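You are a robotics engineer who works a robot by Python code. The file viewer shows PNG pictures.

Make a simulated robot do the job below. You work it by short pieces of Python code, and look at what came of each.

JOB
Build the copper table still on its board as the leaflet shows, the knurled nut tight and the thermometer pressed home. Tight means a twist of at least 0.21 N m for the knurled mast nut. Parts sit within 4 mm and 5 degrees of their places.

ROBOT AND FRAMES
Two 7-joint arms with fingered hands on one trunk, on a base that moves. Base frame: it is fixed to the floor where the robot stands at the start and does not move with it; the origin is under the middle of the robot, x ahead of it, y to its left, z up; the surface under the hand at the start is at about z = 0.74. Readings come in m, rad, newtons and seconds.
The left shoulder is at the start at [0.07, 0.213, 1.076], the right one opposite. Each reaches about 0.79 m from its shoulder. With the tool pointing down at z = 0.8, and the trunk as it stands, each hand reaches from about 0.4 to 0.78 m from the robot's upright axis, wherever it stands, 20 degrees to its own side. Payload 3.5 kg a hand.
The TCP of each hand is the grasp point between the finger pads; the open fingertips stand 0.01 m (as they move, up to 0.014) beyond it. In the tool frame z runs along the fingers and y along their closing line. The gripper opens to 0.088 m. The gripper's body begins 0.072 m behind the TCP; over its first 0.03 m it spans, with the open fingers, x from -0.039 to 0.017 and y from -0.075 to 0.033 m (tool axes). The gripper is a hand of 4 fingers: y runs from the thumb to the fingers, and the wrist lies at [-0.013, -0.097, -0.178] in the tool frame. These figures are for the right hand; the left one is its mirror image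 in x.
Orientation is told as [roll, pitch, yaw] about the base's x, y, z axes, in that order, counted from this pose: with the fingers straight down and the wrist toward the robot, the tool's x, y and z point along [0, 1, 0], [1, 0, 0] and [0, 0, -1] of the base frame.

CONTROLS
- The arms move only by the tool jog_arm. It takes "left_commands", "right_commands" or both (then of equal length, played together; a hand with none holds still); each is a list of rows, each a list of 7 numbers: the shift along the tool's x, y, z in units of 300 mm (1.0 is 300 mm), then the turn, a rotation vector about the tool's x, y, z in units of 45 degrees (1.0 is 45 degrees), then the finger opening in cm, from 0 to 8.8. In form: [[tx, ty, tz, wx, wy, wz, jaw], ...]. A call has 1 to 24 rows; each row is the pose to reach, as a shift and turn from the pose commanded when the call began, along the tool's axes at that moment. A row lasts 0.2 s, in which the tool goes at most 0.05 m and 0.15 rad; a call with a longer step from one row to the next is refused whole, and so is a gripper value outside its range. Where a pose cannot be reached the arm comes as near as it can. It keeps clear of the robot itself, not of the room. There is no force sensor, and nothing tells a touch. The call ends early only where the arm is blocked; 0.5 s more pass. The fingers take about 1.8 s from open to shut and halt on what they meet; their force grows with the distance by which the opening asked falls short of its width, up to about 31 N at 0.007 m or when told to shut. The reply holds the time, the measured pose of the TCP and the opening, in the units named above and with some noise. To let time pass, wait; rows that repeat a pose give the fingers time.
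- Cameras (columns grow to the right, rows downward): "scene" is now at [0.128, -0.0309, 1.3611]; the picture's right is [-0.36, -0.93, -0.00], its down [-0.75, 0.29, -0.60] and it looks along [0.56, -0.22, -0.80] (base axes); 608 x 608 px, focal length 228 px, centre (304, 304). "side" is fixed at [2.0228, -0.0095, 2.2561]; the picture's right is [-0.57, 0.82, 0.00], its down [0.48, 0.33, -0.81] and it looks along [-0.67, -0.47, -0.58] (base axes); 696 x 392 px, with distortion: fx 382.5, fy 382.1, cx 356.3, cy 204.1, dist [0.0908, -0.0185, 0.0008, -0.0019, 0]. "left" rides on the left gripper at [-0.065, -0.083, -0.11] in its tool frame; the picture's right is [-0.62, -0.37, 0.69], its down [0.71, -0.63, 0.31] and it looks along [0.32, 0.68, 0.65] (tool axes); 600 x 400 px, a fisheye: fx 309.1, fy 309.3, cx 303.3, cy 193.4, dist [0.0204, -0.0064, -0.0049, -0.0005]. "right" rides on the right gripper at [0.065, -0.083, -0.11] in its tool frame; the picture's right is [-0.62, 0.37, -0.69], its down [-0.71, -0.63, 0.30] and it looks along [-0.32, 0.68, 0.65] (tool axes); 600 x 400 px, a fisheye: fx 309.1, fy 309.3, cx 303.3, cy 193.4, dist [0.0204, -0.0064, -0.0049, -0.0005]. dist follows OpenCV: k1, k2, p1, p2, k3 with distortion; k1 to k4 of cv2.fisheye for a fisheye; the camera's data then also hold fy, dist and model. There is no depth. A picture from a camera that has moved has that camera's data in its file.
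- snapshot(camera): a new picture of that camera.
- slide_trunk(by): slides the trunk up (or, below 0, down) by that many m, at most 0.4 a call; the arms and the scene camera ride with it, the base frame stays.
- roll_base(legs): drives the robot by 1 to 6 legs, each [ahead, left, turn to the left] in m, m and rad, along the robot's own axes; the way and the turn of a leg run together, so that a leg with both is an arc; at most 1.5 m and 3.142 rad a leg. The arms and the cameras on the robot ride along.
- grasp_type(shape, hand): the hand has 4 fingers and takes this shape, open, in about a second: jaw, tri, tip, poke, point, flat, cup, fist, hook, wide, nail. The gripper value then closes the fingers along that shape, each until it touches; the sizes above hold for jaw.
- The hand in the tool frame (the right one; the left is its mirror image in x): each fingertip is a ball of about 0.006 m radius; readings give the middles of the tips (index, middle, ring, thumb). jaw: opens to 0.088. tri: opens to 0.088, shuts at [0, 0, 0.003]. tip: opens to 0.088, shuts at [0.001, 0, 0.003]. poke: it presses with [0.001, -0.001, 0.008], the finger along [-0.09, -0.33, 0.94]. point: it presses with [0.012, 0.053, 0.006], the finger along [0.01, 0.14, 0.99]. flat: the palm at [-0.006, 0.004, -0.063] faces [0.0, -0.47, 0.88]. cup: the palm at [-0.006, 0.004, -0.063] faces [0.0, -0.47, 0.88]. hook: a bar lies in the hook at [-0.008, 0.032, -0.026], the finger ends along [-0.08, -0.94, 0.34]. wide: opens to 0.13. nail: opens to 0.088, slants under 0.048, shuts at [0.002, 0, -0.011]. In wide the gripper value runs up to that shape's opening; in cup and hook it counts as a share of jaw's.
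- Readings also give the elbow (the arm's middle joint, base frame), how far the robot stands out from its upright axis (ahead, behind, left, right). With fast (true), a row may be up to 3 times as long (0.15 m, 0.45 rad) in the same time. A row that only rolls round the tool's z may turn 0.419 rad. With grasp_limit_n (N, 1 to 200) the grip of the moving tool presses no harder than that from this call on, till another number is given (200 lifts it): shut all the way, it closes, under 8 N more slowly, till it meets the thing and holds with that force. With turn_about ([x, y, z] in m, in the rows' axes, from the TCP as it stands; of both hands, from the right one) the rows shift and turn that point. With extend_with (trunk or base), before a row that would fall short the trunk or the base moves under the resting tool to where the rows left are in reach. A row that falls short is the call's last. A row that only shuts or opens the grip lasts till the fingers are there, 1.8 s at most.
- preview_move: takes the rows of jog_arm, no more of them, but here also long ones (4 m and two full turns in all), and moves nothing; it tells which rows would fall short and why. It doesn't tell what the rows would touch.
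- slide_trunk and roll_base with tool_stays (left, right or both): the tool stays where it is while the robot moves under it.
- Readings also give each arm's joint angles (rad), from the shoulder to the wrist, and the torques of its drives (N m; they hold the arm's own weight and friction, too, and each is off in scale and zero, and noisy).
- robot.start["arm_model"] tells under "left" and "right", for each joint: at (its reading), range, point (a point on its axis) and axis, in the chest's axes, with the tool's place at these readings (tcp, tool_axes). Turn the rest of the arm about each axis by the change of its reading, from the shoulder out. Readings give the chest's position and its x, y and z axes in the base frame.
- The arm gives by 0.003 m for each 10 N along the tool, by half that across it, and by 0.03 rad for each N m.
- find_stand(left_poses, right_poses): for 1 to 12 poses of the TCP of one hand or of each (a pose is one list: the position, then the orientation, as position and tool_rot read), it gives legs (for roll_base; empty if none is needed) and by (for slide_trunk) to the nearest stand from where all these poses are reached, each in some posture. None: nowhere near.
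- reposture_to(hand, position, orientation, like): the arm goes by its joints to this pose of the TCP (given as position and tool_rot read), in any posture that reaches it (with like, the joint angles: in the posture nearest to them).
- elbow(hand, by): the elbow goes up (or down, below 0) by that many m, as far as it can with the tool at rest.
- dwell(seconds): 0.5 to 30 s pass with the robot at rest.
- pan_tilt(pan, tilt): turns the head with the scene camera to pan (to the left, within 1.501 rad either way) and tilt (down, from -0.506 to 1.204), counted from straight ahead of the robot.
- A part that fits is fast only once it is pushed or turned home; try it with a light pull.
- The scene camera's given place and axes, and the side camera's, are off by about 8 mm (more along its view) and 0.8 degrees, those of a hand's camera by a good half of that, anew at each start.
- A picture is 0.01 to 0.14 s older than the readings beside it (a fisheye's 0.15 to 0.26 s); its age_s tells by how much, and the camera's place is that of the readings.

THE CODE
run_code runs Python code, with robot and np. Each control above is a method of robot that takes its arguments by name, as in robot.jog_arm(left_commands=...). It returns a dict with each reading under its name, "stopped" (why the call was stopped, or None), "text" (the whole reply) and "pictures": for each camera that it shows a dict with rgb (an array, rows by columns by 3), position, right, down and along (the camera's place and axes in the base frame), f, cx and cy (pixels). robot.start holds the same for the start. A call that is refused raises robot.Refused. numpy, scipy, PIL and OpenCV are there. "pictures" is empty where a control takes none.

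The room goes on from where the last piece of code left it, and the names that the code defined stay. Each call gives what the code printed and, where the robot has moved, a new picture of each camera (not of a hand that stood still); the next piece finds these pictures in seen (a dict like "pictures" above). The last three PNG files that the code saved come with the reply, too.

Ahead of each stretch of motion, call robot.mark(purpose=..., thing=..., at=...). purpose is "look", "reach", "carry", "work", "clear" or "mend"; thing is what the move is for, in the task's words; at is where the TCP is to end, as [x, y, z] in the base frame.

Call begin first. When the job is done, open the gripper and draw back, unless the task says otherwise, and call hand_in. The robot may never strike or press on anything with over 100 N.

Request:
begin()

```text
The code runs in /workdir/runs/start0.
t: 0.0
left_position: [0.5129, -0.0395, 1.2081]
left_tool_rot: [0.002, 0.001, 0.0]
left_gripper_width: 0.0877
left_shape: jaw
left_fingertips: [[-0.0053, 0.0483, 0.0024], [0.0096, 0.0502, 0.0024], [0.0227, 0.0499, 0.0009], [0.0004, -0.0496, 0.0013]]
left_joint angles: [2.751, -0.272, 0.808, 0.955, 1.077, -0.929, -0.307]
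left_joint torques: [9.73, 5.43, -0.23, -5.66, -0.09, 0.21, 0.14]
left_elbow: [0.1951, 0.1144, 1.3255]
right_position: [0.377, -0.4195, 1.1777]
right_tool_rot: [0.0, -0.001, 0.001]
right_gripper_width: 0.0875
right_shape: jaw
right_fingertips: [[0.0062, 0.0493, 0.0015], [-0.0082, 0.0502, 0.0033], [-0.0228, 0.0504, -0.0003], [0.0, -0.05, 0.0013]]
right_joint angles: [2.964, -0.08, -1.246, 1.695, -1.215, -0.705, -0.051]
right_joint torques: [6.23, -4.56, -1.17, -4.67, -0.05, 0.41, 0.06]
right_elbow: [0.1278, -0.217, 1.3632]
trunk travel left (down, up): [-0.64, 0.2]
robot x, y, heading: [0.0017, 0.0003, -0.002]
stands out: [0.577, 0.265, 0.277, 0.469]
chest position: [0.002, -0.0024, 1.0762]
chest axes: [[1.0, 0.0, -0.0022], [0.0, 1.0, 0.0014], [0.0022, -0.0014, 1.0]]
head pan, tilt: [-0.368, 0.925]
at 0 s; pictures: scene, right, left, side
```

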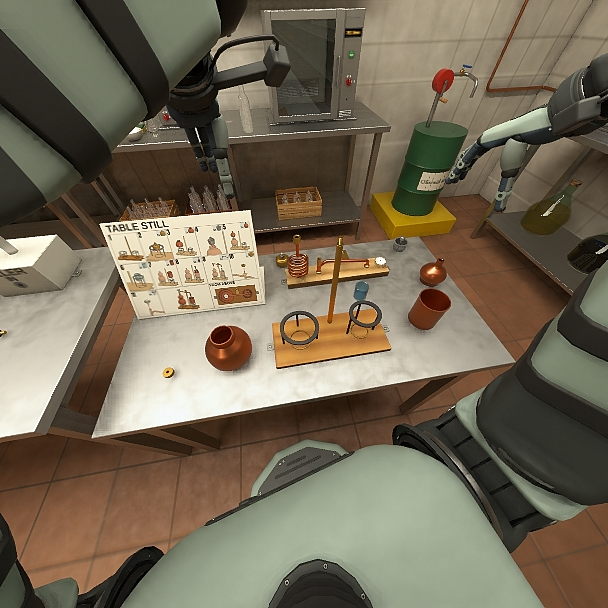

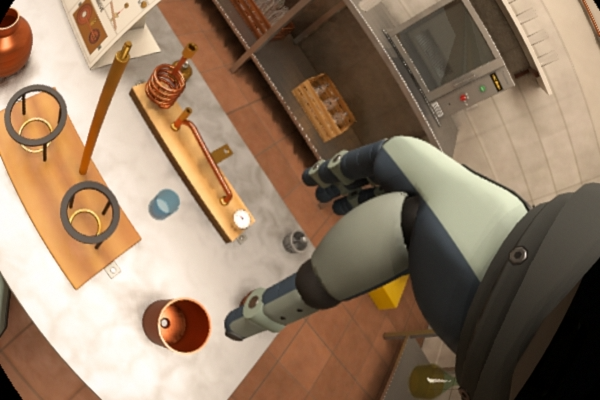

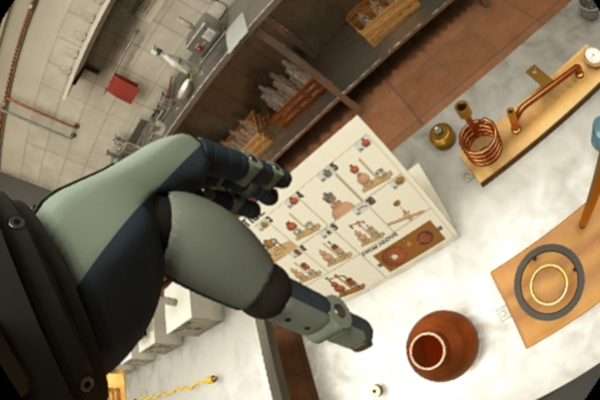

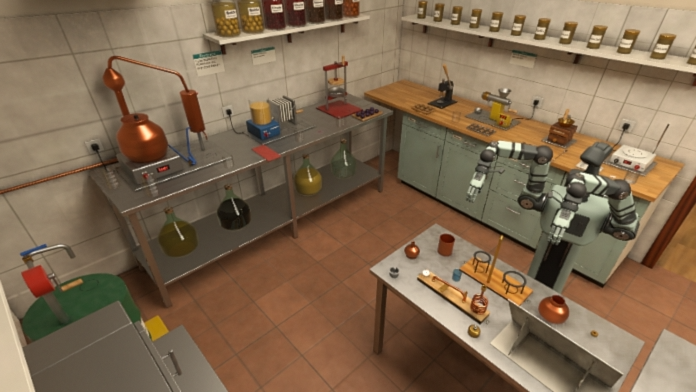

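```python
import numpy as np, cv2, os, json
from PIL import Image
print(os.getcwd())
st=robot.start
print(st.keys())
for k,v in st['pictures'].items():
    print(k,{a:(b if a!='rgb' else b.shape) for a,b in v.items()})
print(st['arm_model'])
def crop(img,x0,y0,x1,y1,s,name):
    im=Image.fromarray(img[y0:y1,x0:x1]).resize((int((x1-x0)*s),int((y1-y0)*s)),Image.LANCZOS)
    im.save(name)
P=st['pictures']
crop(P['scene']['rgb'],90,200,280,330,6,'a.png')
crop(P['left']['rgb'],230,100,470,310,5,'b.png')
crop(P['scene']['rgb'],250,215,470,380,5,'c.png')
```

```text
/workdir/runs/start0
dict_keys(['stopped', 'text', 't', 'left_position', 'left_tool_rot', 'left_gripper_width', 'left_shape', 'left_fingertips', 'left_joint angles', 'left_joint torques', 'left_elbow', 'right_position', 'right_tool_rot', 'right_gripper_width', 'right_shape', 'right_fingertips', 'right_joint angles', 'right_joint torques', 'right_elbow', 'trunk travel left (down, up)', 'robot x, y, heading', 'stands out', 'chest position', 'chest axes', 'head pan, tilt', 'pictures', 'arm_model'])
scene {'position': array([ 0.128 , -0.0309,  1.3611]), 'right': array([-3.598e-01, -9.330e-01, -5.000e-04]), 'down': array([-0.746 ,  0.2881, -0.6004]), 'along': array([ 0.5603, -0.2156, -0.7997]), 'f': 228.0, 'cx': 304.0, 'cy': 304.0, 'age_s': 0.04, 'rgb': (608, 608, 3)}
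right {'position': array([ 0.292 , -0.3533,  1.2868]), 'right': array([ 0.3684, -0.6203,  0.6924]), 'down': array([-0.63  , -0.7143, -0.3047]), 'along': array([ 0.6836, -0.324 , -0.654 ]), 'f': 309.1, 'cx': 303.3, 'cy': 193.4, 'fy': 309.3, 'dist': array([ 0.0204, -0.0064, -0.0049, -0.0005]), 'model': 'fisheye', 'age_s': 0.219, 'rgb': (400, 600, 3)}
left {'position': array([ 0.4296, -0.1033,  1.3179]), 'right': array([-0.3695, -0.6189, -0.6931]), 'down': array([-0.6301,  0.7151, -0.3026]), 'along': array([ 0.6829,  0.3249, -0.6543]), 'f': 309.1, 'cx': 303.3, 'cy': 193.4, 'fy': 309.3, 'dist': array([ 0.0204, -0.0064, -0.0049, -0.0005]), 'model': 'fisheye', 'age_s': 0.241, 'rgb': (400, 600, 3)}
side {'position': array([ 2.0228, -0.0095,  2.2561]), 'right': array([-0.5734,  0.8192,  0.    ]), 'down': array([ 0.4785,  0.3349, -0.8117]), 'along': array([-0.665 , -0.4655, -0.584 ]), 'f': 382.5, 'cx': 356.3, 'cy': 204.1, 'fy': 382.1, 'dist': array([ 0.0908, -0.0185,  0.0008, -0.0019,  0.    ]), 'model': 'radial', 'age_s': 0.044, 'rgb': (392, 696, 3)}
{'left': {'at': [2.75134, -0.27314, 0.80809, 0.95504, 1.07687, -0.92834, -0.30788], 'range': [[-1.15192, 2.96706], [-0.40143, 2.56563], [-2.56563, 2.56563], [0.03491, 2.51327], [-1.46608, 1.46608], [-2.00713, 2.00713], [-3.00197, 3.00197]], 'point': [[0.0676, 0.1469, 0.0001], [0.0676, 0.2144, 0.0], [0.0999, 0.1907, 0.0789], [0.1915, 0.1151, 0.2504], [0.3397, -0.04, 0.3132], [0.4098, -0.0225, 0.312], [0.4431, -0.0226, 0.2682]], 'axis': [[0.0, -1.0, 0.0014], [-0.9256, 0.0005, 0.3784], [-0.3644, 0.2684, -0.8917], [0.7397, 0.6652, -0.1021], [-0.0292, 0.1833, 0.9826], [0.2413, -0.9527, 0.1849], [-0.6046, 0.0015, 0.7965]], 'slides': [False, False, False, False, False, False, False], 'tcp': [0.5073, -0.0354, 0.1345], 'tool_axes': [[0.0, 1.0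, -0.0018], [1.0, 0.0, 0.0035], [0.0035, -0.0018, -1.0]]}, 'right': {'at': [2.96322, -0.08011, -1.24617, 1.69506, -1.21423, -0.70511, -0.05027], 'range': [[-1.15192, 2.96706], [-0.40143, 2.56563], [-2.56563, 2.56563], [0.03491, 2.51327], [-1.46608, 1.46608], [-2.00713, 2.00713], [-3.00197, 3.00197]], 'point': [[0.0676, -0.1439, 0.0005], [0.0676, -0.2114, 0.0006], [0.0831, -0.2041, 0.0875], [0.1286, -0.2146, 0.2908], [0.202, -0.4257, 0.2965], [0.2726, -0.4281, 0.2809], [0.3058, -0.4282, 0.2371]], 'axis': [[0.0, -1.0, 0.0014], [0.9845, -0.0003, -0.1752], [0.1746, 0.0814, 0.9813], [0.9287, 0.3176, -0.1916], [-0.2139, 0.0363, -0.9762], [-0.0402, -0.9988, -0.0284], [0.6047, -0.0017, -0.7965]], 'slides': [False, False, False, False, False, False, False], 'tcp': [0.3701, -0.4158, 0.1034], 'tool_axes': [[0.0002, 1.0, -0.002], [1.0, -0.0002, 0.0036], [0.0036, -0.002, -1.0]]}}
at 0 s; pictures: a.png, b.png, c.png
```

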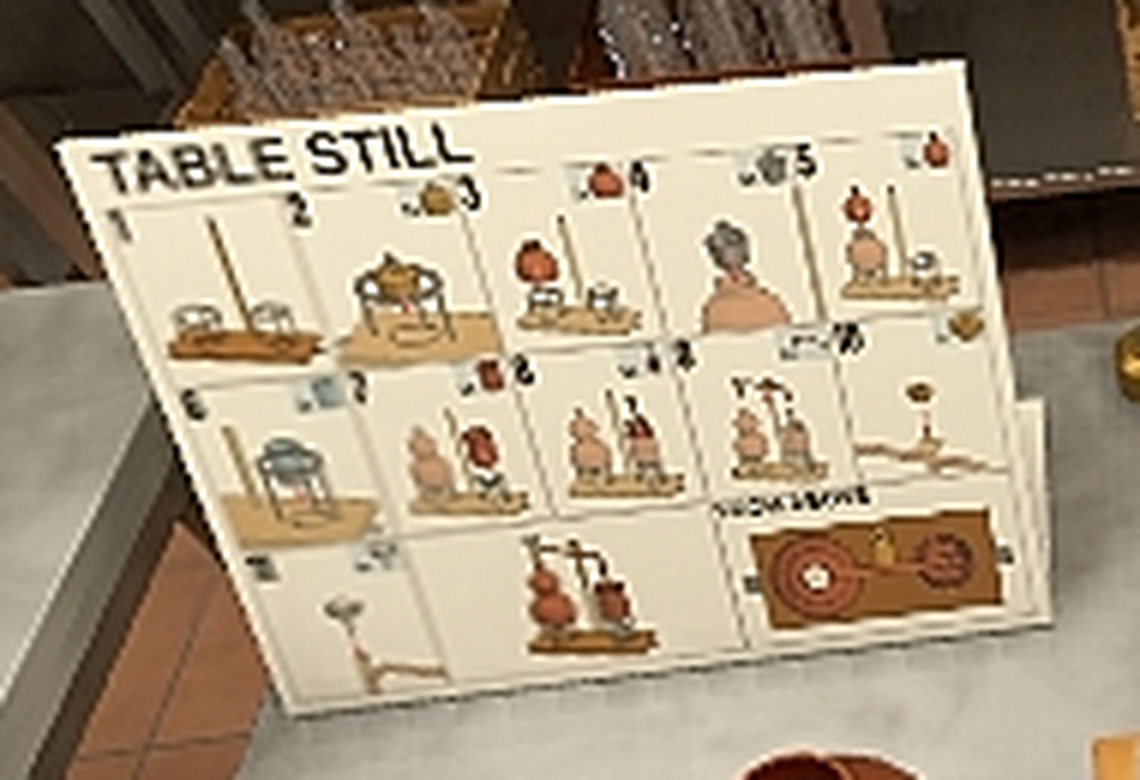

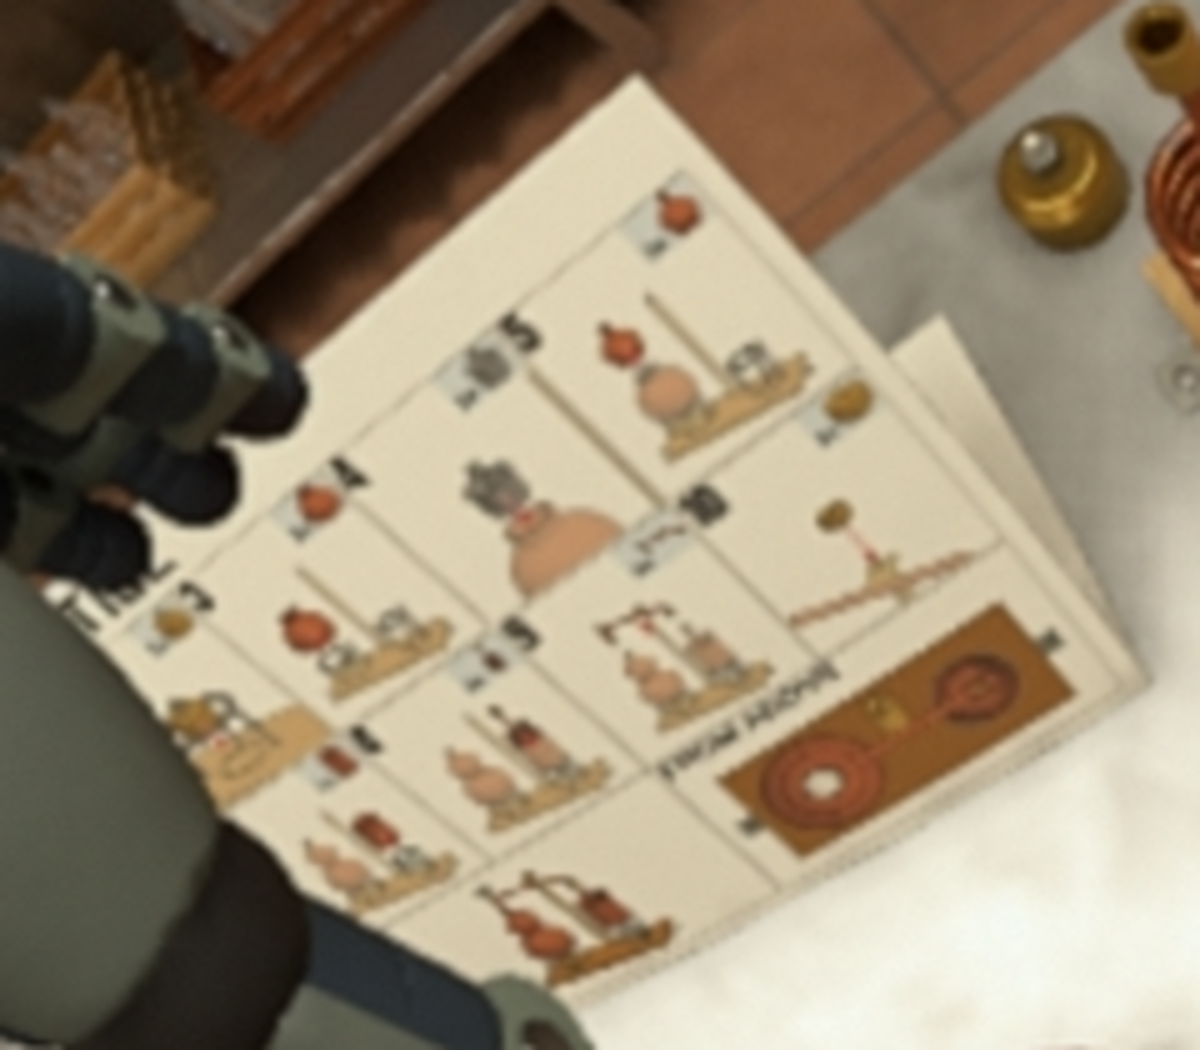

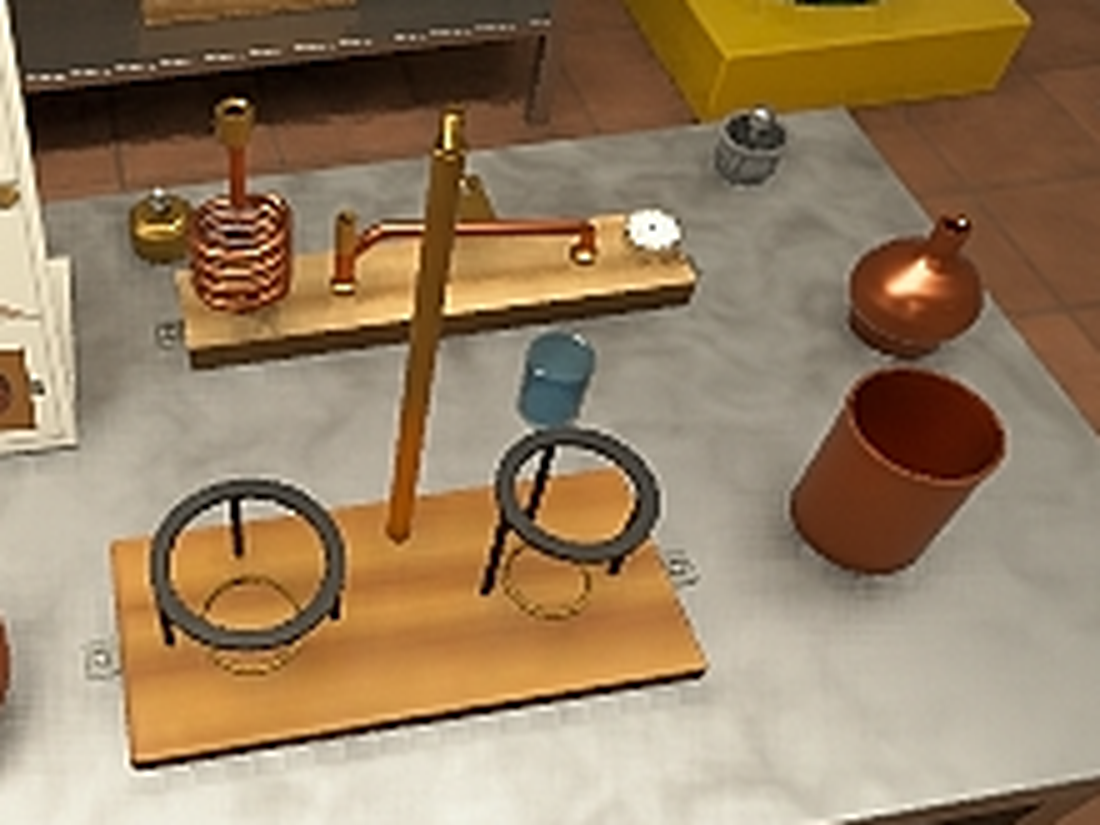

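```python
import time
def avg(cam,n=6):
    L=[robot.snapshot(camera=cam)['pictures'][cam] for i in range(n)]
    p=dict(L[-1]); p['rgb']=np.clip(np.mean([l['rgb'].astype(float) for l in L],0)+.5,0,255).astype(np.uint8)
    p['all']=L
    return p
S0={c:avg(c,5) for c in ['scene','left','right','side']}
for c in S0:
    print(c,[np.round(l['position'],4) for l in S0[c]['all']], np.std([l['rgb'].astype(float) for l in S0[c]['all']],0).mean())
crop(S0['right']['rgb'],0,20,330,380,3.5,'a.png')
crop(S0['left']['rgb'],350,0,600,400,3.5,'b.png')
crop(S0['side']['rgb'],360,210,660,392,4.5,'c.png')
```

```text
scene [array([ 0.128 , -0.0309,  1.3611]), array([ 0.128 , -0.0309,  1.3611]), array([ 0.128 , -0.0309,  1.3611]), array([ 0.128 , -0.0309,  1.3611]), array([ 0.128 , -0.0309,  1.3611])] 0.6364251547281536
left [array([ 0.4296, -0.1033,  1.3179]), array([ 0.4296, -0.1033,  1.3179]), array([ 0.4296, -0.1033,  1.3179]), array([ 0.4296, -0.1033,  1.3179]), array([ 0.4296, -0.1033,  1.3179])] 2.1116148728759385
right [array([ 0.292 , -0.3533,  1.2868]), array([ 0.292 , -0.3533,  1.2868]), array([ 0.292 , -0.3533,  1.2868]), array([ 0.292 , -0.3533,  1.2868]), array([ 0.292 , -0.3533,  1.2868])] 4.717203678799375
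side [array([ 2.0228, -0.0095,  2.2561]), array([ 2.0228, -0.0095,  2.2561]), array([ 2.0228, -0.0095,  2.2561]), array([ 2.0228, -0.0095,  2.2561]), array([ 2.0228, -0.0095,  2.2561])] 0.6499841887380942
at 0 s; pictures: a.png, b.png, c.png
```

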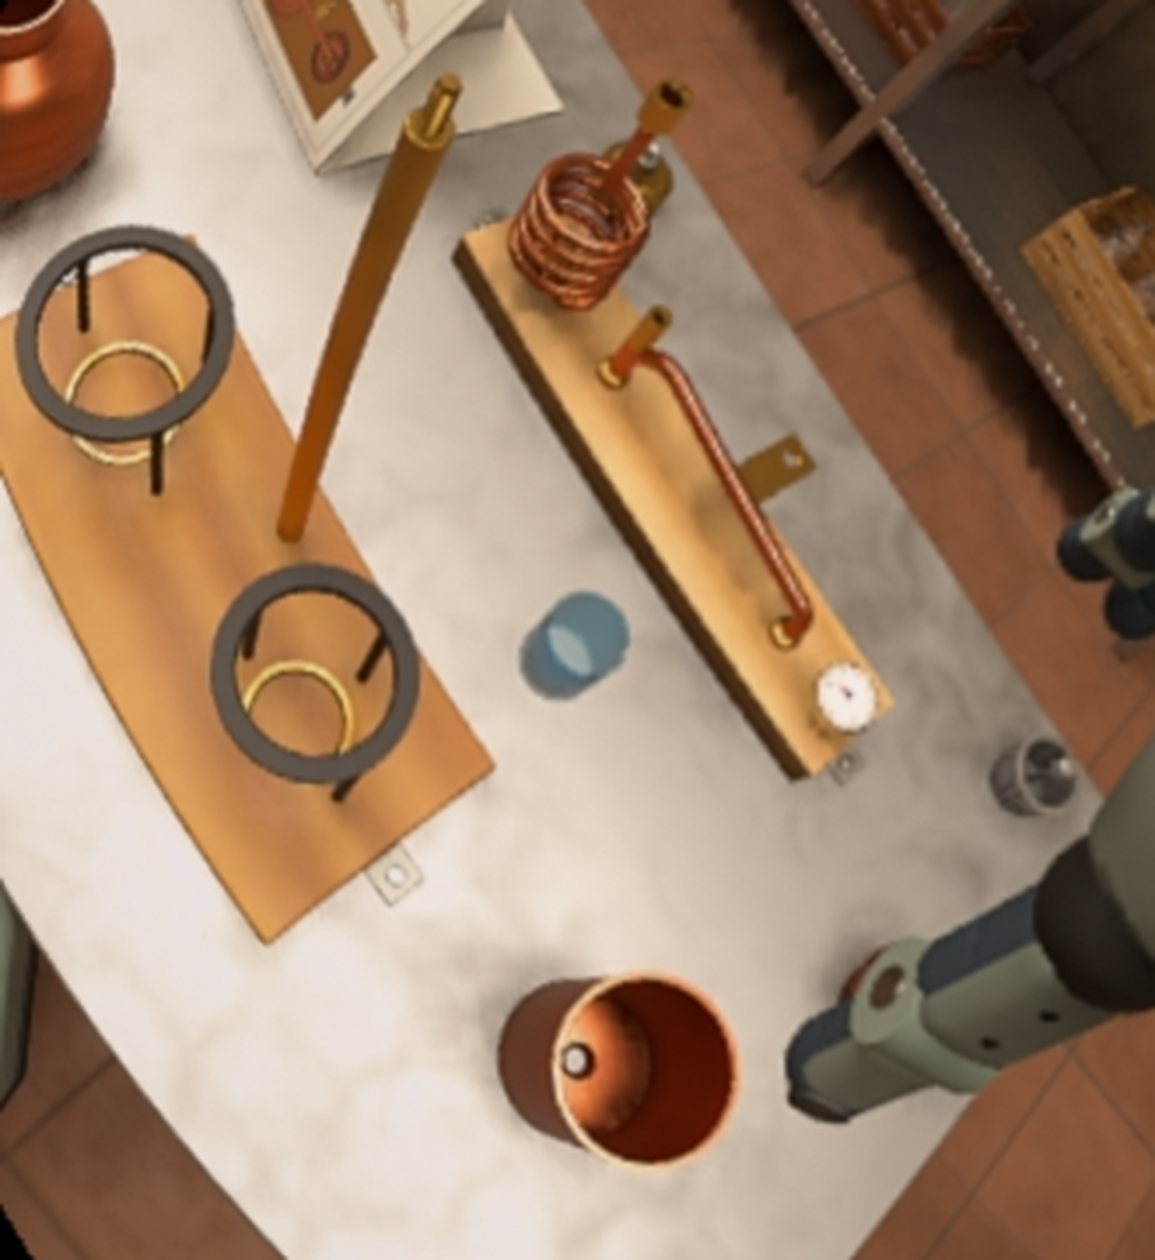

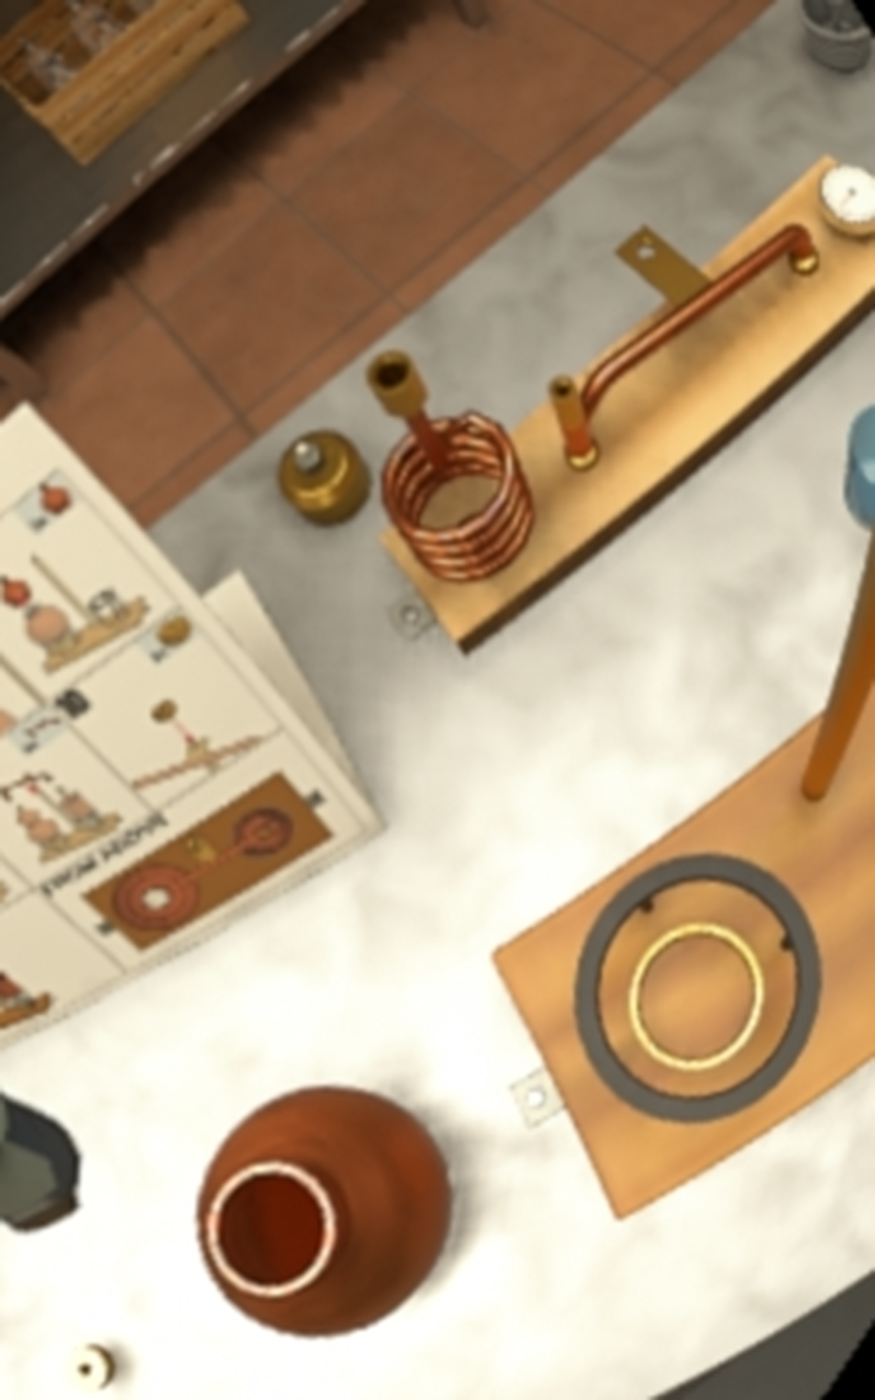

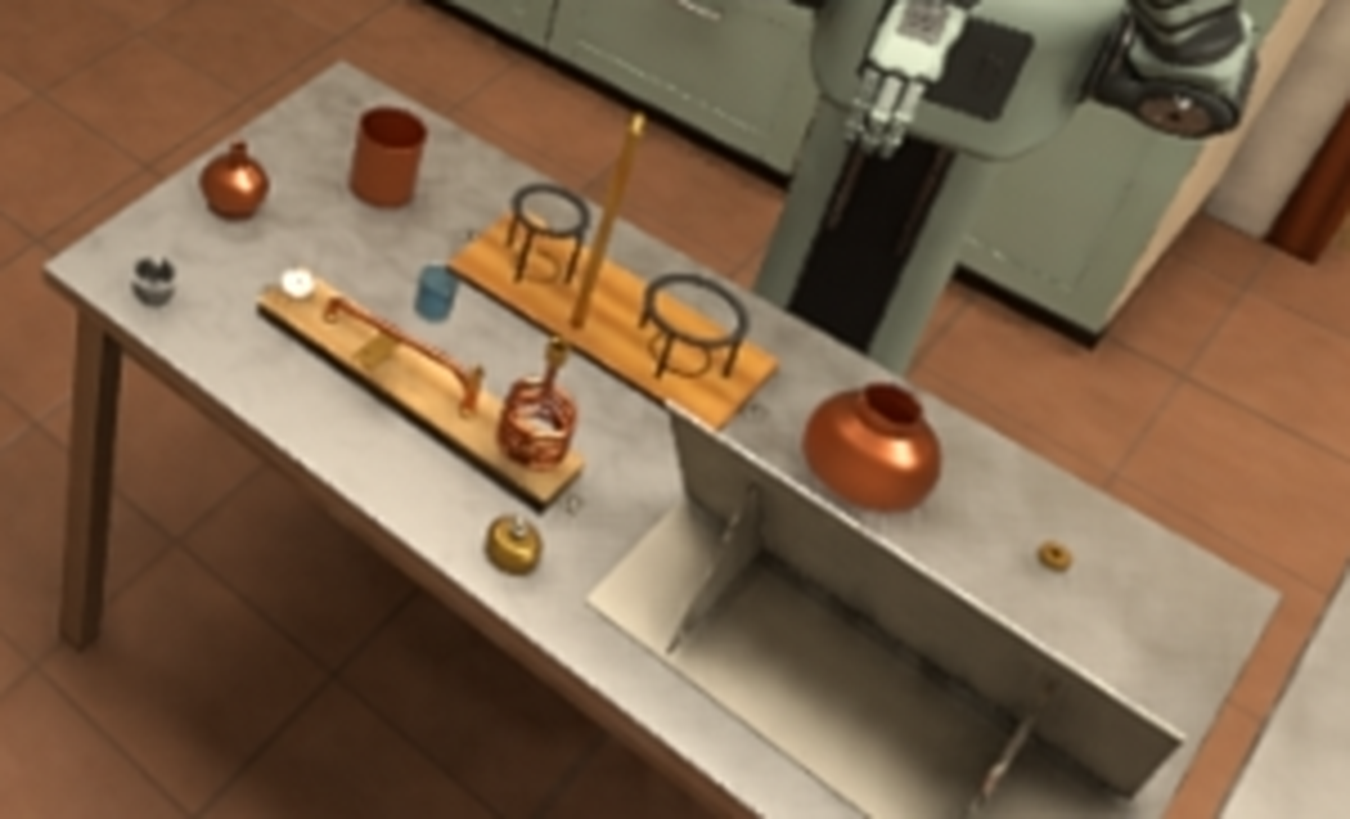

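```python
from scipy.spatial.transform import Rotation as Rot
from scipy.optimize import least_squares
from PIL import ImageDraw
def camR(c):
    R=np.stack([c['right'],c['down'],c['along']],1).astype(float)
    U,_,Vt=np.linalg.svd(R); return U@Vt
def proj(c,X):
    X=np.atleast_2d(np.asarray(X,float))
    p=(X-c['position'])@camR(c)
    m=c.get('model'); fy=c.get('fy',c['f'])
    if m=='fisheye':
        r=np.hypot(p[:,0],p[:,1])+1e-12; th=np.arctan2(r,p[:,2]); k=c['dist']
        td=th*(1+k[0]*th**2+k[1]*th**4+k[2]*th**6+k[3]*th**8)
        x=p[:,0]/r*td; y=p[:,1]/r*td
    else:
        x=p[:,0]/p[:,2]; y=p[:,1]/p[:,2]
        if m=='radial':
            k1,k2,p1,p2,k3=c['dist']; r2=x*x+y*y; f=1+k1*r2+k2*r2*r2+k3*r2**3
            x,y=x*f+2*p1*x*y+p2*(r2+2*x*x), y*f+p1*(r2+2*y*y)+2*p2*x*y
    return np.stack([c['f']*x+c['cx'],fy*y+c['cy']],1)
def ray(c,uv):
    uv=np.atleast_2d(np.asarray(uv,float)); fy=c.get('fy',c['f'])
    x=(uv[:,0]-c['cx'])/c['f']; y=(uv[:,1]-c['cy'])/fy; m=c.get('model')
    if m=='fisheye':
        td=np.hypot(x,y)+1e-12; th=td.copy(); k=c['dist']
        for i in range(20): th=td/(1+k[0]*th**2+k[1]*th**4+k[2]*th**6+k[3]*th**8)
        d=np.stack([x/td*np.sin(th),y/td*np.sin(th),np.cos(th)],1)
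    else:
        if m=='radial':
            k1,k2,p1,p2,k3=c['dist']; x0,y0=x.copy(),y.copy()
            for i in range(20):
                r2=x*x+y*y; f=1+k1*r2+k2*r2*r2+k3*r2**3
                x,y=(x0-2*p1*x*y-p2*(r2+2*x*x))/f,(y0-p1*(r2+2*y*y)-2*p2*x*y)/f
        d=np.stack([x,y,np.ones_like(x)],1); d/=np.linalg.norm(d,axis=1)[:,None]
    return d@camR(c).T
def onz(c,uv,z):
    d=ray(c,uv); t=(z-c['position'][2])/d[:,2]; r=c['position']+d*t[:,None]
    return r[0] if len(r)==1 else r
def tri(obs):
    A=np.zeros((3,3));b=np.zeros(3)
    for c,uv in obs:
        d=ray(c,uv)[0]; M=np.eye(3)-np.outer(d,d); A+=M; b+=M@c['position']
    X=np.linalg.solve(A,b)
    return X,[np.round(proj(c,X)[0]-uv,1) for c,uv in obs]
def zoom(c,x0,y0,x1,y1,s,name=None,pts=None,grid=10,lines=None,gain=1.0,gamma=1.0):
    img=c['rgb'] if isinstance(c,dict) else c
    H,W=img.shape[:2]; x0=int(max(0,x0));y0=int(max(0,y0));x1=int(min(W,x1));y1=int(min(H,y1))
    a=img[y0:y1,x0:x1].astype(float)/255
    a=(np.clip(a*gain,0,1)**gamma*255).astype(np.uint8)
    im=Image.fromarray(a).resize((int((x1-x0)*s),int((y1-y0)*s)),Image.BICUBIC)
    d=ImageDraw.Draw(im,'RGBA')
    f=lambda u,v:((u-x0+.5)*s-.5,(v-y0+.5)*s-.5)
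    if grid:
        for u in range((x0//grid+1)*grid,x1,grid):
            X=f(u,0)[0]; d.line([X,0,X,8],fill=(0,255,255,255)); d.text((X+2,8),str(u),fill=(0,90,255,255))
            for v in range((y0//grid+1)*grid,y1,grid):
                Y=f(0,v)[1]; d.ellipse([X-1,Y-1,X+1,Y+1],fill=(0,200,255,200))
        for v in range((y0//grid+1)*grid,y1,grid):
            Y=f(0,v)[1]; d.line([0,Y,8,Y],fill=(0,255,255,255)); d.text((10,Y-5),str(v),fill=(0,90,255,255))
    if pts is not None:
        for u,v in np.atleast_2d(pts):
            X,Y=f(u,v); d.line([X-4,Y,X+4,Y],fill=(0,255,0,255)); d.line([X,Y-4,X,Y+4],fill=(0,255,0,255))
    if lines is not None:
        for L in lines:
            d.line([f(u,v) for u,v in L],fill=(0,255,0,220),width=1)
    if name: im.save(name)
    return im
def montage(ims,name,cols=None):
    cols=cols or len(ims); rows=(len(ims)+cols-1)//cols
    w=max(i.width for i in ims); h=max(i.height for i in ims)
    M=Image.new('RGB',(w*cols,h*rows))
    for k,i in enumerate(ims): M.paste(i,((k%cols)*w,(k//cols)*h))
    M.save(name)
def circ(cen,r,n=60):
    t=np.linspace(0,2*np.pi,n); return np.array(cen)+np.stack([r*np.cos(t),r*np.sin(t),0*t],1)
# rough triangulation from the crops
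sc=lambda X,Y:(250+(X+.5)/5-.5,215+(Y+.5)/5-.5)
rc=lambda X,Y:(0+(X+.5)/3.5-.5,20+(Y+.5)/3.5-.5)
lc=lambda X,Y:(350+(X+.5)/3.5-.5,0+(Y+.5)/3.5-.5)
dc=lambda X,Y:(360+(X+.5)/4.5-.5,210+(Y+.5)/4.5-.5)
OB={
'masttop':{'scene':sc(453,114),'right':rc(449,82),'side':dc(638,120)},
'mastbase':{'scene':sc(398,535),'right':rc(290,532),'left':lc(814,791),'side':dc(577,324)},
'b_fl':{'scene':sc(110,543),'left':lc(493,956),'right':rc(192,236)},
'b_nl':{'scene':sc(131,763),'left':lc(619,1218),'side':dc(778,362)},
'b_nr':{'scene':sc(706,667),'right':rc(267,943)},
'b_fr':{'right':rc(494,766),'side':dc(447,262)},
'tabL':{'scene':sc(100,661),'left':lc(536,1098)},
'tabR':{'scene':sc(680,569),'right':rc(395,875)},
'ringL':{'scene':sc(248,564),'right':rc(125,333),'left':lc(698,987),'side':dc(696,308)},
'ringR':{'scene':sc(578,494),'right':rc(315,672),'side':dc(550,210)},
'coiltop':{'scene':sc(233,106),'right':rc(674,97),'left':lc(391,371),'side':dc(559,346)},
'well':{'scene':sc(346,216),'right':rc(660,316),'left':lc(562,387),'side':dc(479,371)},
'dial':{'scene':sc(653,230),'right':rc(846,695),'left':lc(851,193),'side':dc(296,282)},
'wick':{'scene':sc(158,195),'right':rc(652,155),'left':lc(306,453),'side':dc(519,522)},
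'hole':{'right':rc(793,458),'left':lc(645,248)},
'basketknob':{'scene':sc(762,117),'right':rc(1064,768)},
'cooler':{'scene':sc(926,424),'right':rc(647,1068),'side':dc(392,127)},
'headtop':{'scene':sc(957,223),'side':dc(239,148)},
'pot':{'left':lc(272,1228),'side':dc(893,404),'scene':(221.5,334.5)},
'nut':{'left':lc(90,1367),'side':dc(1055,552),'scene':(168,372)},
'glass':{'scene':sc(560,359),'right':rc(587,630),'side':dc(437,277)},
}
for k,o in OB.items():
    X,r=tri([(S0[c],uv) for c,uv in o.items()]); print(k,np.round(X,4),dict(zip(o,[x.tolist() for x in r])))
```

```text
masttop [ 0.4761 -0.2418  1.0638] {'scene': [-2.0, -1.1], 'right': [5.0, 10.5], 'side': [1.9, -0.5]}
mastbase [ 0.4744 -0.2414  0.7431] {'scene': [-2.8, -1.4], 'right': [1.0, 4.8], 'left': [5.0, -3.7], 'side': [2.2, 1.0]}
b_fl [ 0.5353 -0.0641  0.7437] {'scene': [-3.6, -1.3], 'left': [4.7, -1.8], 'right': [-1.1, 2.0]}
b_nl [ 0.3892 -0.041   0.7355] {'scene': [-1.4, -0.7], 'left': [7.4, -4.7], 'side': [2.5, 0.8]}
b_nr [ 0.3191 -0.3662  0.7597] {'scene': [-2.4, -1.9], 'right': [-1.3, 5.0]}
b_fr [ 0.4728 -0.4017  0.749 ] {'right': [4.7, 3.3], 'side': [1.8, 0.8]}
tabL [ 0.4659 -0.0357  0.7193] {'scene': [-3.4, -0.1], 'left': [5.3, -2.2]}
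tabR [ 0.3844 -0.3922  0.7546] {'scene': [-2.5, -2.2], 'right': [-1.8, 5.6]}
ringL [ 0.4472 -0.1318  0.8162] {'scene': [-2.5, -1.9], 'right': [0.7, 4.5], 'left': [6.4, -3.6], 'side': [2.4, 0.8]}
ringR [ 0.4098 -0.3164  0.8372] {'scene': [-2.2, -1.5], 'right': [3.6, 8.1], 'side': [1.7, 0.2]}
coiltop [ 0.6993 -0.2174  0.9244] {'scene': [-2.3, -1.8], 'right': [2.7, 3.6], 'left': [6.2, -1.6], 'side': [2.3, 1.1]}
well [ 0.6844 -0.2909  0.824 ] {'scene': [-2.6, -1.7], 'right': [2.3, 4.2], 'left': [5.1, -1.4], 'side': [2.0, 1.1]}
dial [ 0.6377 -0.5244  0.7735] {'scene': [-2.8, -1.5], 'right': [2.7, 4.7], 'left': [4.0, -1.4], 'side': [1.6, 1.7]}
wick [ 0.8067 -0.1896  0.7797] {'scene': [-2.0, -2.2], 'right': [1.2, 2.8], 'left': [6.5, -2.4], 'side': [3.1, 1.7]}
hole [ 0.7174 -0.3936  0.795 ] {'right': [0.6, -0.2], 'left': [0.2, 0.6]}
basketknob [ 0.6794 -0.6427  0.8165] {'scene': [-1.0, -1.8], 'right': [-1.9, 3.1]}
cooler [ 0.3801 -0.5296  0.8352] {'scene': [-3.1, -0.8], 'right': [4.7, 7.6], 'side': [1.2, 0.6]}
headtop [ 0.5127 -0.681   0.8258] {'scene': [-0.7, 0.3], 'side': [-0.2, -0.4]}
pot [0.4856 0.0695 0.838 ] {'left': [9.5, -4.8], 'side': [2.9, 0.4], 'scene': [-2.3, -1.4]}
nut [0.4856 0.2446 0.7429] {'left': [8.9, -3.5], 'side': [3.7, 0.1], 'scene': [-2.3, -2.1]}
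glass [ 0.5394 -0.3915  0.7854] {'scene': [-1.6, -1.7], 'right': [3.3, 7.6], 'side': [2.0, 0.8]}
at 0 s; pictures: none, as the robot has not moved
```

```python
def corr(c,d):
    R=camR(c); c2=dict(c); c2['position']=c['position']+R@d[:3]; R2=R@Rot.from_rotvec(d[3:6]).as_matrix()
    c2['right'],c2['down'],c2['along']=R2.T; return c2
cams=['scene','left','right','side']
keys=list(OB)
X0=np.array([tri([(S0[c],uv) for c,uv in OB[k].items()])[0] for k in keys])
sig={'scene':[.006,.006,.012,.012,.012,.012],'side':[.006,.006,.012,.012,.012,.012],'left':[.004,.004,.006,.007,.007,.007],'right':[.004,.004,.006,.007,.007,.007]}
def res(p):
    D=p[:24].reshape(4,6); X=p[24:].reshape(-1,3); r=[]
    C={c:corr(S0[c],D[i]) for i,c in enumerate(cams)}
    for j,k in enumerate(keys):
        for c,uv in OB[k].items(): r+=list((proj(C[c],X[j])[0]-uv)/0.5)
    for i,c in enumerate(cams): r+=list(D[i]/sig[c])
    ix=keys.index
    zb=[X[ix(k),2] for k in ['b_fl','b_nl','b_nr','b_fr','mastbase']]
    r+=list((np.array(zb)-np.mean(zb))/0.001)
    r+=list((X[ix('masttop'),:2]-X[ix('mastbase'),:2])/0.0007)
    return np.array(r)
s=least_squares(res,np.r_[np.zeros(24),X0.ravel()],loss='soft_l1')
D0=s.x[:24].reshape(4,6); print(np.round(D0[:,:3]*1000,1),np.round(np.degrees(D0[:,3:]),2))
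C0={c:corr(S0[c],D0[i]) for i,c in enumerate(cams)}
for k,o in OB.items():
    X,r=tri([(C0[c],uv) for c,uv in o.items()]); print(k,np.round(X,4),dict(zip(o,[x.tolist() for x in r])))
for nm,uv in {'nl':(92,437),'nr':(514,362),'fr':(419,236.5)}.items(): print(nm,onz(C0['scene'],uv,0.74))
for nm,uv in {'nl':dc(1280,597),'nr':dc(341,62),'fr':dc(45,267)}.items(): print(nm,onz(C0['side'],uv,0.74))
for nm,uv in {'tl':dc(1184,740),'tr':dc(667,401)}.items(): print(nm,tri([(C0['side'],uv),(C0['scene'],{'tl':(99,222.7),'tr':(250.3,209.6)}[nm])]))
print('leaf bottom',onz(C0['scene'],[(137.7,319.3),(265,303.5),(263.5,266)],0.74))
```

```text
[[-5.7 -2.8  0.5]
 [ 2.9  1.4  5.2]
 [ 3.7  1.4 -2.6]
 [ 2.3 -0.5 -2.9]] [[ 0.42 -0.93  0.35]
 [ 0.25  0.43  0.01]
 [ 0.19 -0.32  0.31]
 [-0.25  0.4  -0.57]]
masttop [ 0.4786 -0.2309  1.0682] {'scene': [-1.0, 0.4], 'right': [1.0, 1.3], 'side': [0.0, -0.3]}
mastbase [ 0.4755 -0.231   0.7528] {'scene': [-0.1, 0.1], 'right': [-0.6, -0.5], 'left': [0.3, -0.5], 'side': [-0.2, 0.0]}
b_fl [ 0.537  -0.0598  0.7517] {'scene': [0.2, 0.1], 'left': [-0.3, -0.2], 'right': [-0.2, -0.1]}
b_nl [ 0.3935 -0.0307  0.75  ] {'scene': [0.2, 0.1], 'left': [-0.4, 0.0], 'side': [-0.0, -0.0]}
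b_nr [ 0.3268 -0.3606  0.7517] {'scene': [0.2, 0.2], 'right': [0.1, -0.5]}
b_fr [ 0.4696 -0.3897  0.7527] {'right': [0.2, 0.1], 'side': [0.1, 0.0]}
tabL [ 0.4683 -0.0314  0.7363] {'scene': [0.1, -0.0], 'left': [-0.1, 0.0]}
tabR [ 0.3942 -0.3878  0.7434] {'scene': [-0.2, -0.2], 'right': [-0.1, 0.5]}
ringL [ 0.4486 -0.1229  0.8245] {'scene': [0.1, -0.2], 'right': [-0.2, -0.7], 'left': [0.5, 0.6], 'side': [-0.2, 0.1]}
ringR [ 0.4122 -0.3035  0.8441] {'scene': [-0.1, 0.1], 'right': [0.1, -0.1], 'side': [-0.1, -0.1]}
coiltop [ 0.6976 -0.2085  0.9309] {'scene': [0.2, 0.2], 'right': [0.2, -0.2], 'left': [-0.4, 0.3], 'side': [-0.0, -0.0]}
well [ 0.6828 -0.2807  0.8317] {'scene': [-0.0, -0.0], 'right': [0.0, 0.0], 'left': [-0.3, 0.5], 'side': [-0.2, -0.2]}
dial [ 0.6359 -0.5105  0.7819] {'scene': [0.0, -0.2], 'right': [0.3, 0.2], 'left': [0.5, -0.1], 'side': [0.2, 0.3]}
wick [ 0.8051 -0.1802  0.7872] {'scene': [0.5, -0.2], 'right': [-0.4, -0.1], 'left': [0.2, -0.3], 'side': [0.4, 0.3]}
hole [ 0.7098 -0.3907  0.8038] {'right': [-0.0, 0.0], 'left': [-0.0, -0.0]}
basketknob [ 0.7165 -0.6622  0.7838] {'scene': [-0.0, -0.0], 'right': [-0.0, 0.1]}
cooler [ 0.3828 -0.5138  0.8433] {'scene': [-0.1, 0.1], 'right': [0.3, 0.1], 'side': [0.0, 0.0]}
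headtop [ 0.5191 -0.6555  0.8346] {'scene': [-0.6, 0.3], 'side': [-0.1, -0.3]}
pot [0.4878 0.0779 0.8478] {'left': [-0.0, -0.2], 'side': [-0.2, -0.1], 'scene': [-0.5, 0.2]}
nut [0.4887 0.2532 0.7518] {'left': [0.2, 0.1], 'side': [-0.0, 0.0], 'scene': [-0.1, -0.1]}
glass [ 0.5413 -0.3773  0.7926] {'scene': [0.3, -0.3], 'right': [0.3, 0.8], 'side': [0.4, 0.3]}
nl [0.39085968 0.43324219 0.74      ]
nr [ 0.1686176  -0.66433689  0.74      ]
fr [ 0.74174271 -0.7846569   0.74      ]
nl [0.40258115 0.43518747 0.74      ]
nr [ 0.17607466 -0.66668271  0.74      ]
fr [ 0.75165119 -0.78536274  0.74      ]
tl (array([0.86923335, 0.31266673, 1.0023585 ]), [array([0.4, 0. ]), array([0.6, 0. ])])
tr (array([ 0.7743558 , -0.09543589,  1.00168108]), [array([-0.1, -0. ]), array([-0.1,  0. ])])
leaf bottom [[ 0.72280062  0.35038307  0.74      ]
 [ 0.63124545 -0.06071753  0.74      ]
 [ 0.81493929 -0.10341095  0.74      ]]
at 0 s; pictures: none, as the robot has not moved
```

```python
R0=np.array([[0,1,0],[1,0,0],[0,0,-1.]]).T
def rpy2R(r): return Rot.from_euler('xyz',r).as_matrix()@R0
def R2rpy(R): return Rot.from_matrix(R@R0.T).as_euler('xyz')
def toolpts(h,rd,pts): return np.array(rd[h+'_position'])+np.atleast_2d(pts)@rpy2R(rd[h+'_tool_rot']).T
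pl=toolpts('left',st,np.r_[st['left_fingertips'],[[0,0,0],[-.065,-.083,-.11],[.013,-.097,-.178]]])
pr=toolpts('right',st,np.r_[st['right_fingertips'],[[0,0,0],[.065,-.083,-.11],[-.013,-.097,-.178]]])
A=np.r_[pl,pr]
zoom(C0['side'],440,120,660,260,6,'a.png',pts=proj(C0['side'],A),grid=0)
i1=zoom(C0['scene'],140,20,310,210,4,pts=proj(C0['scene'],A),grid=0)
i2=zoom(C0['scene'],430,40,608,230,4,pts=proj(C0['scene'],A),grid=0)
montage([i1,i2],'b.png')
montage([zoom(C0['left'],0,100,400,400,2,pts=proj(C0['left'],pl[:5]),grid=0),zoom(C0['right'],200,100,600,400,2,pts=proj(C0['right'],pr[:5]),grid=0)],'c.png')
```

```text
at 0 s; pictures: a.png, b.png, c.png
```

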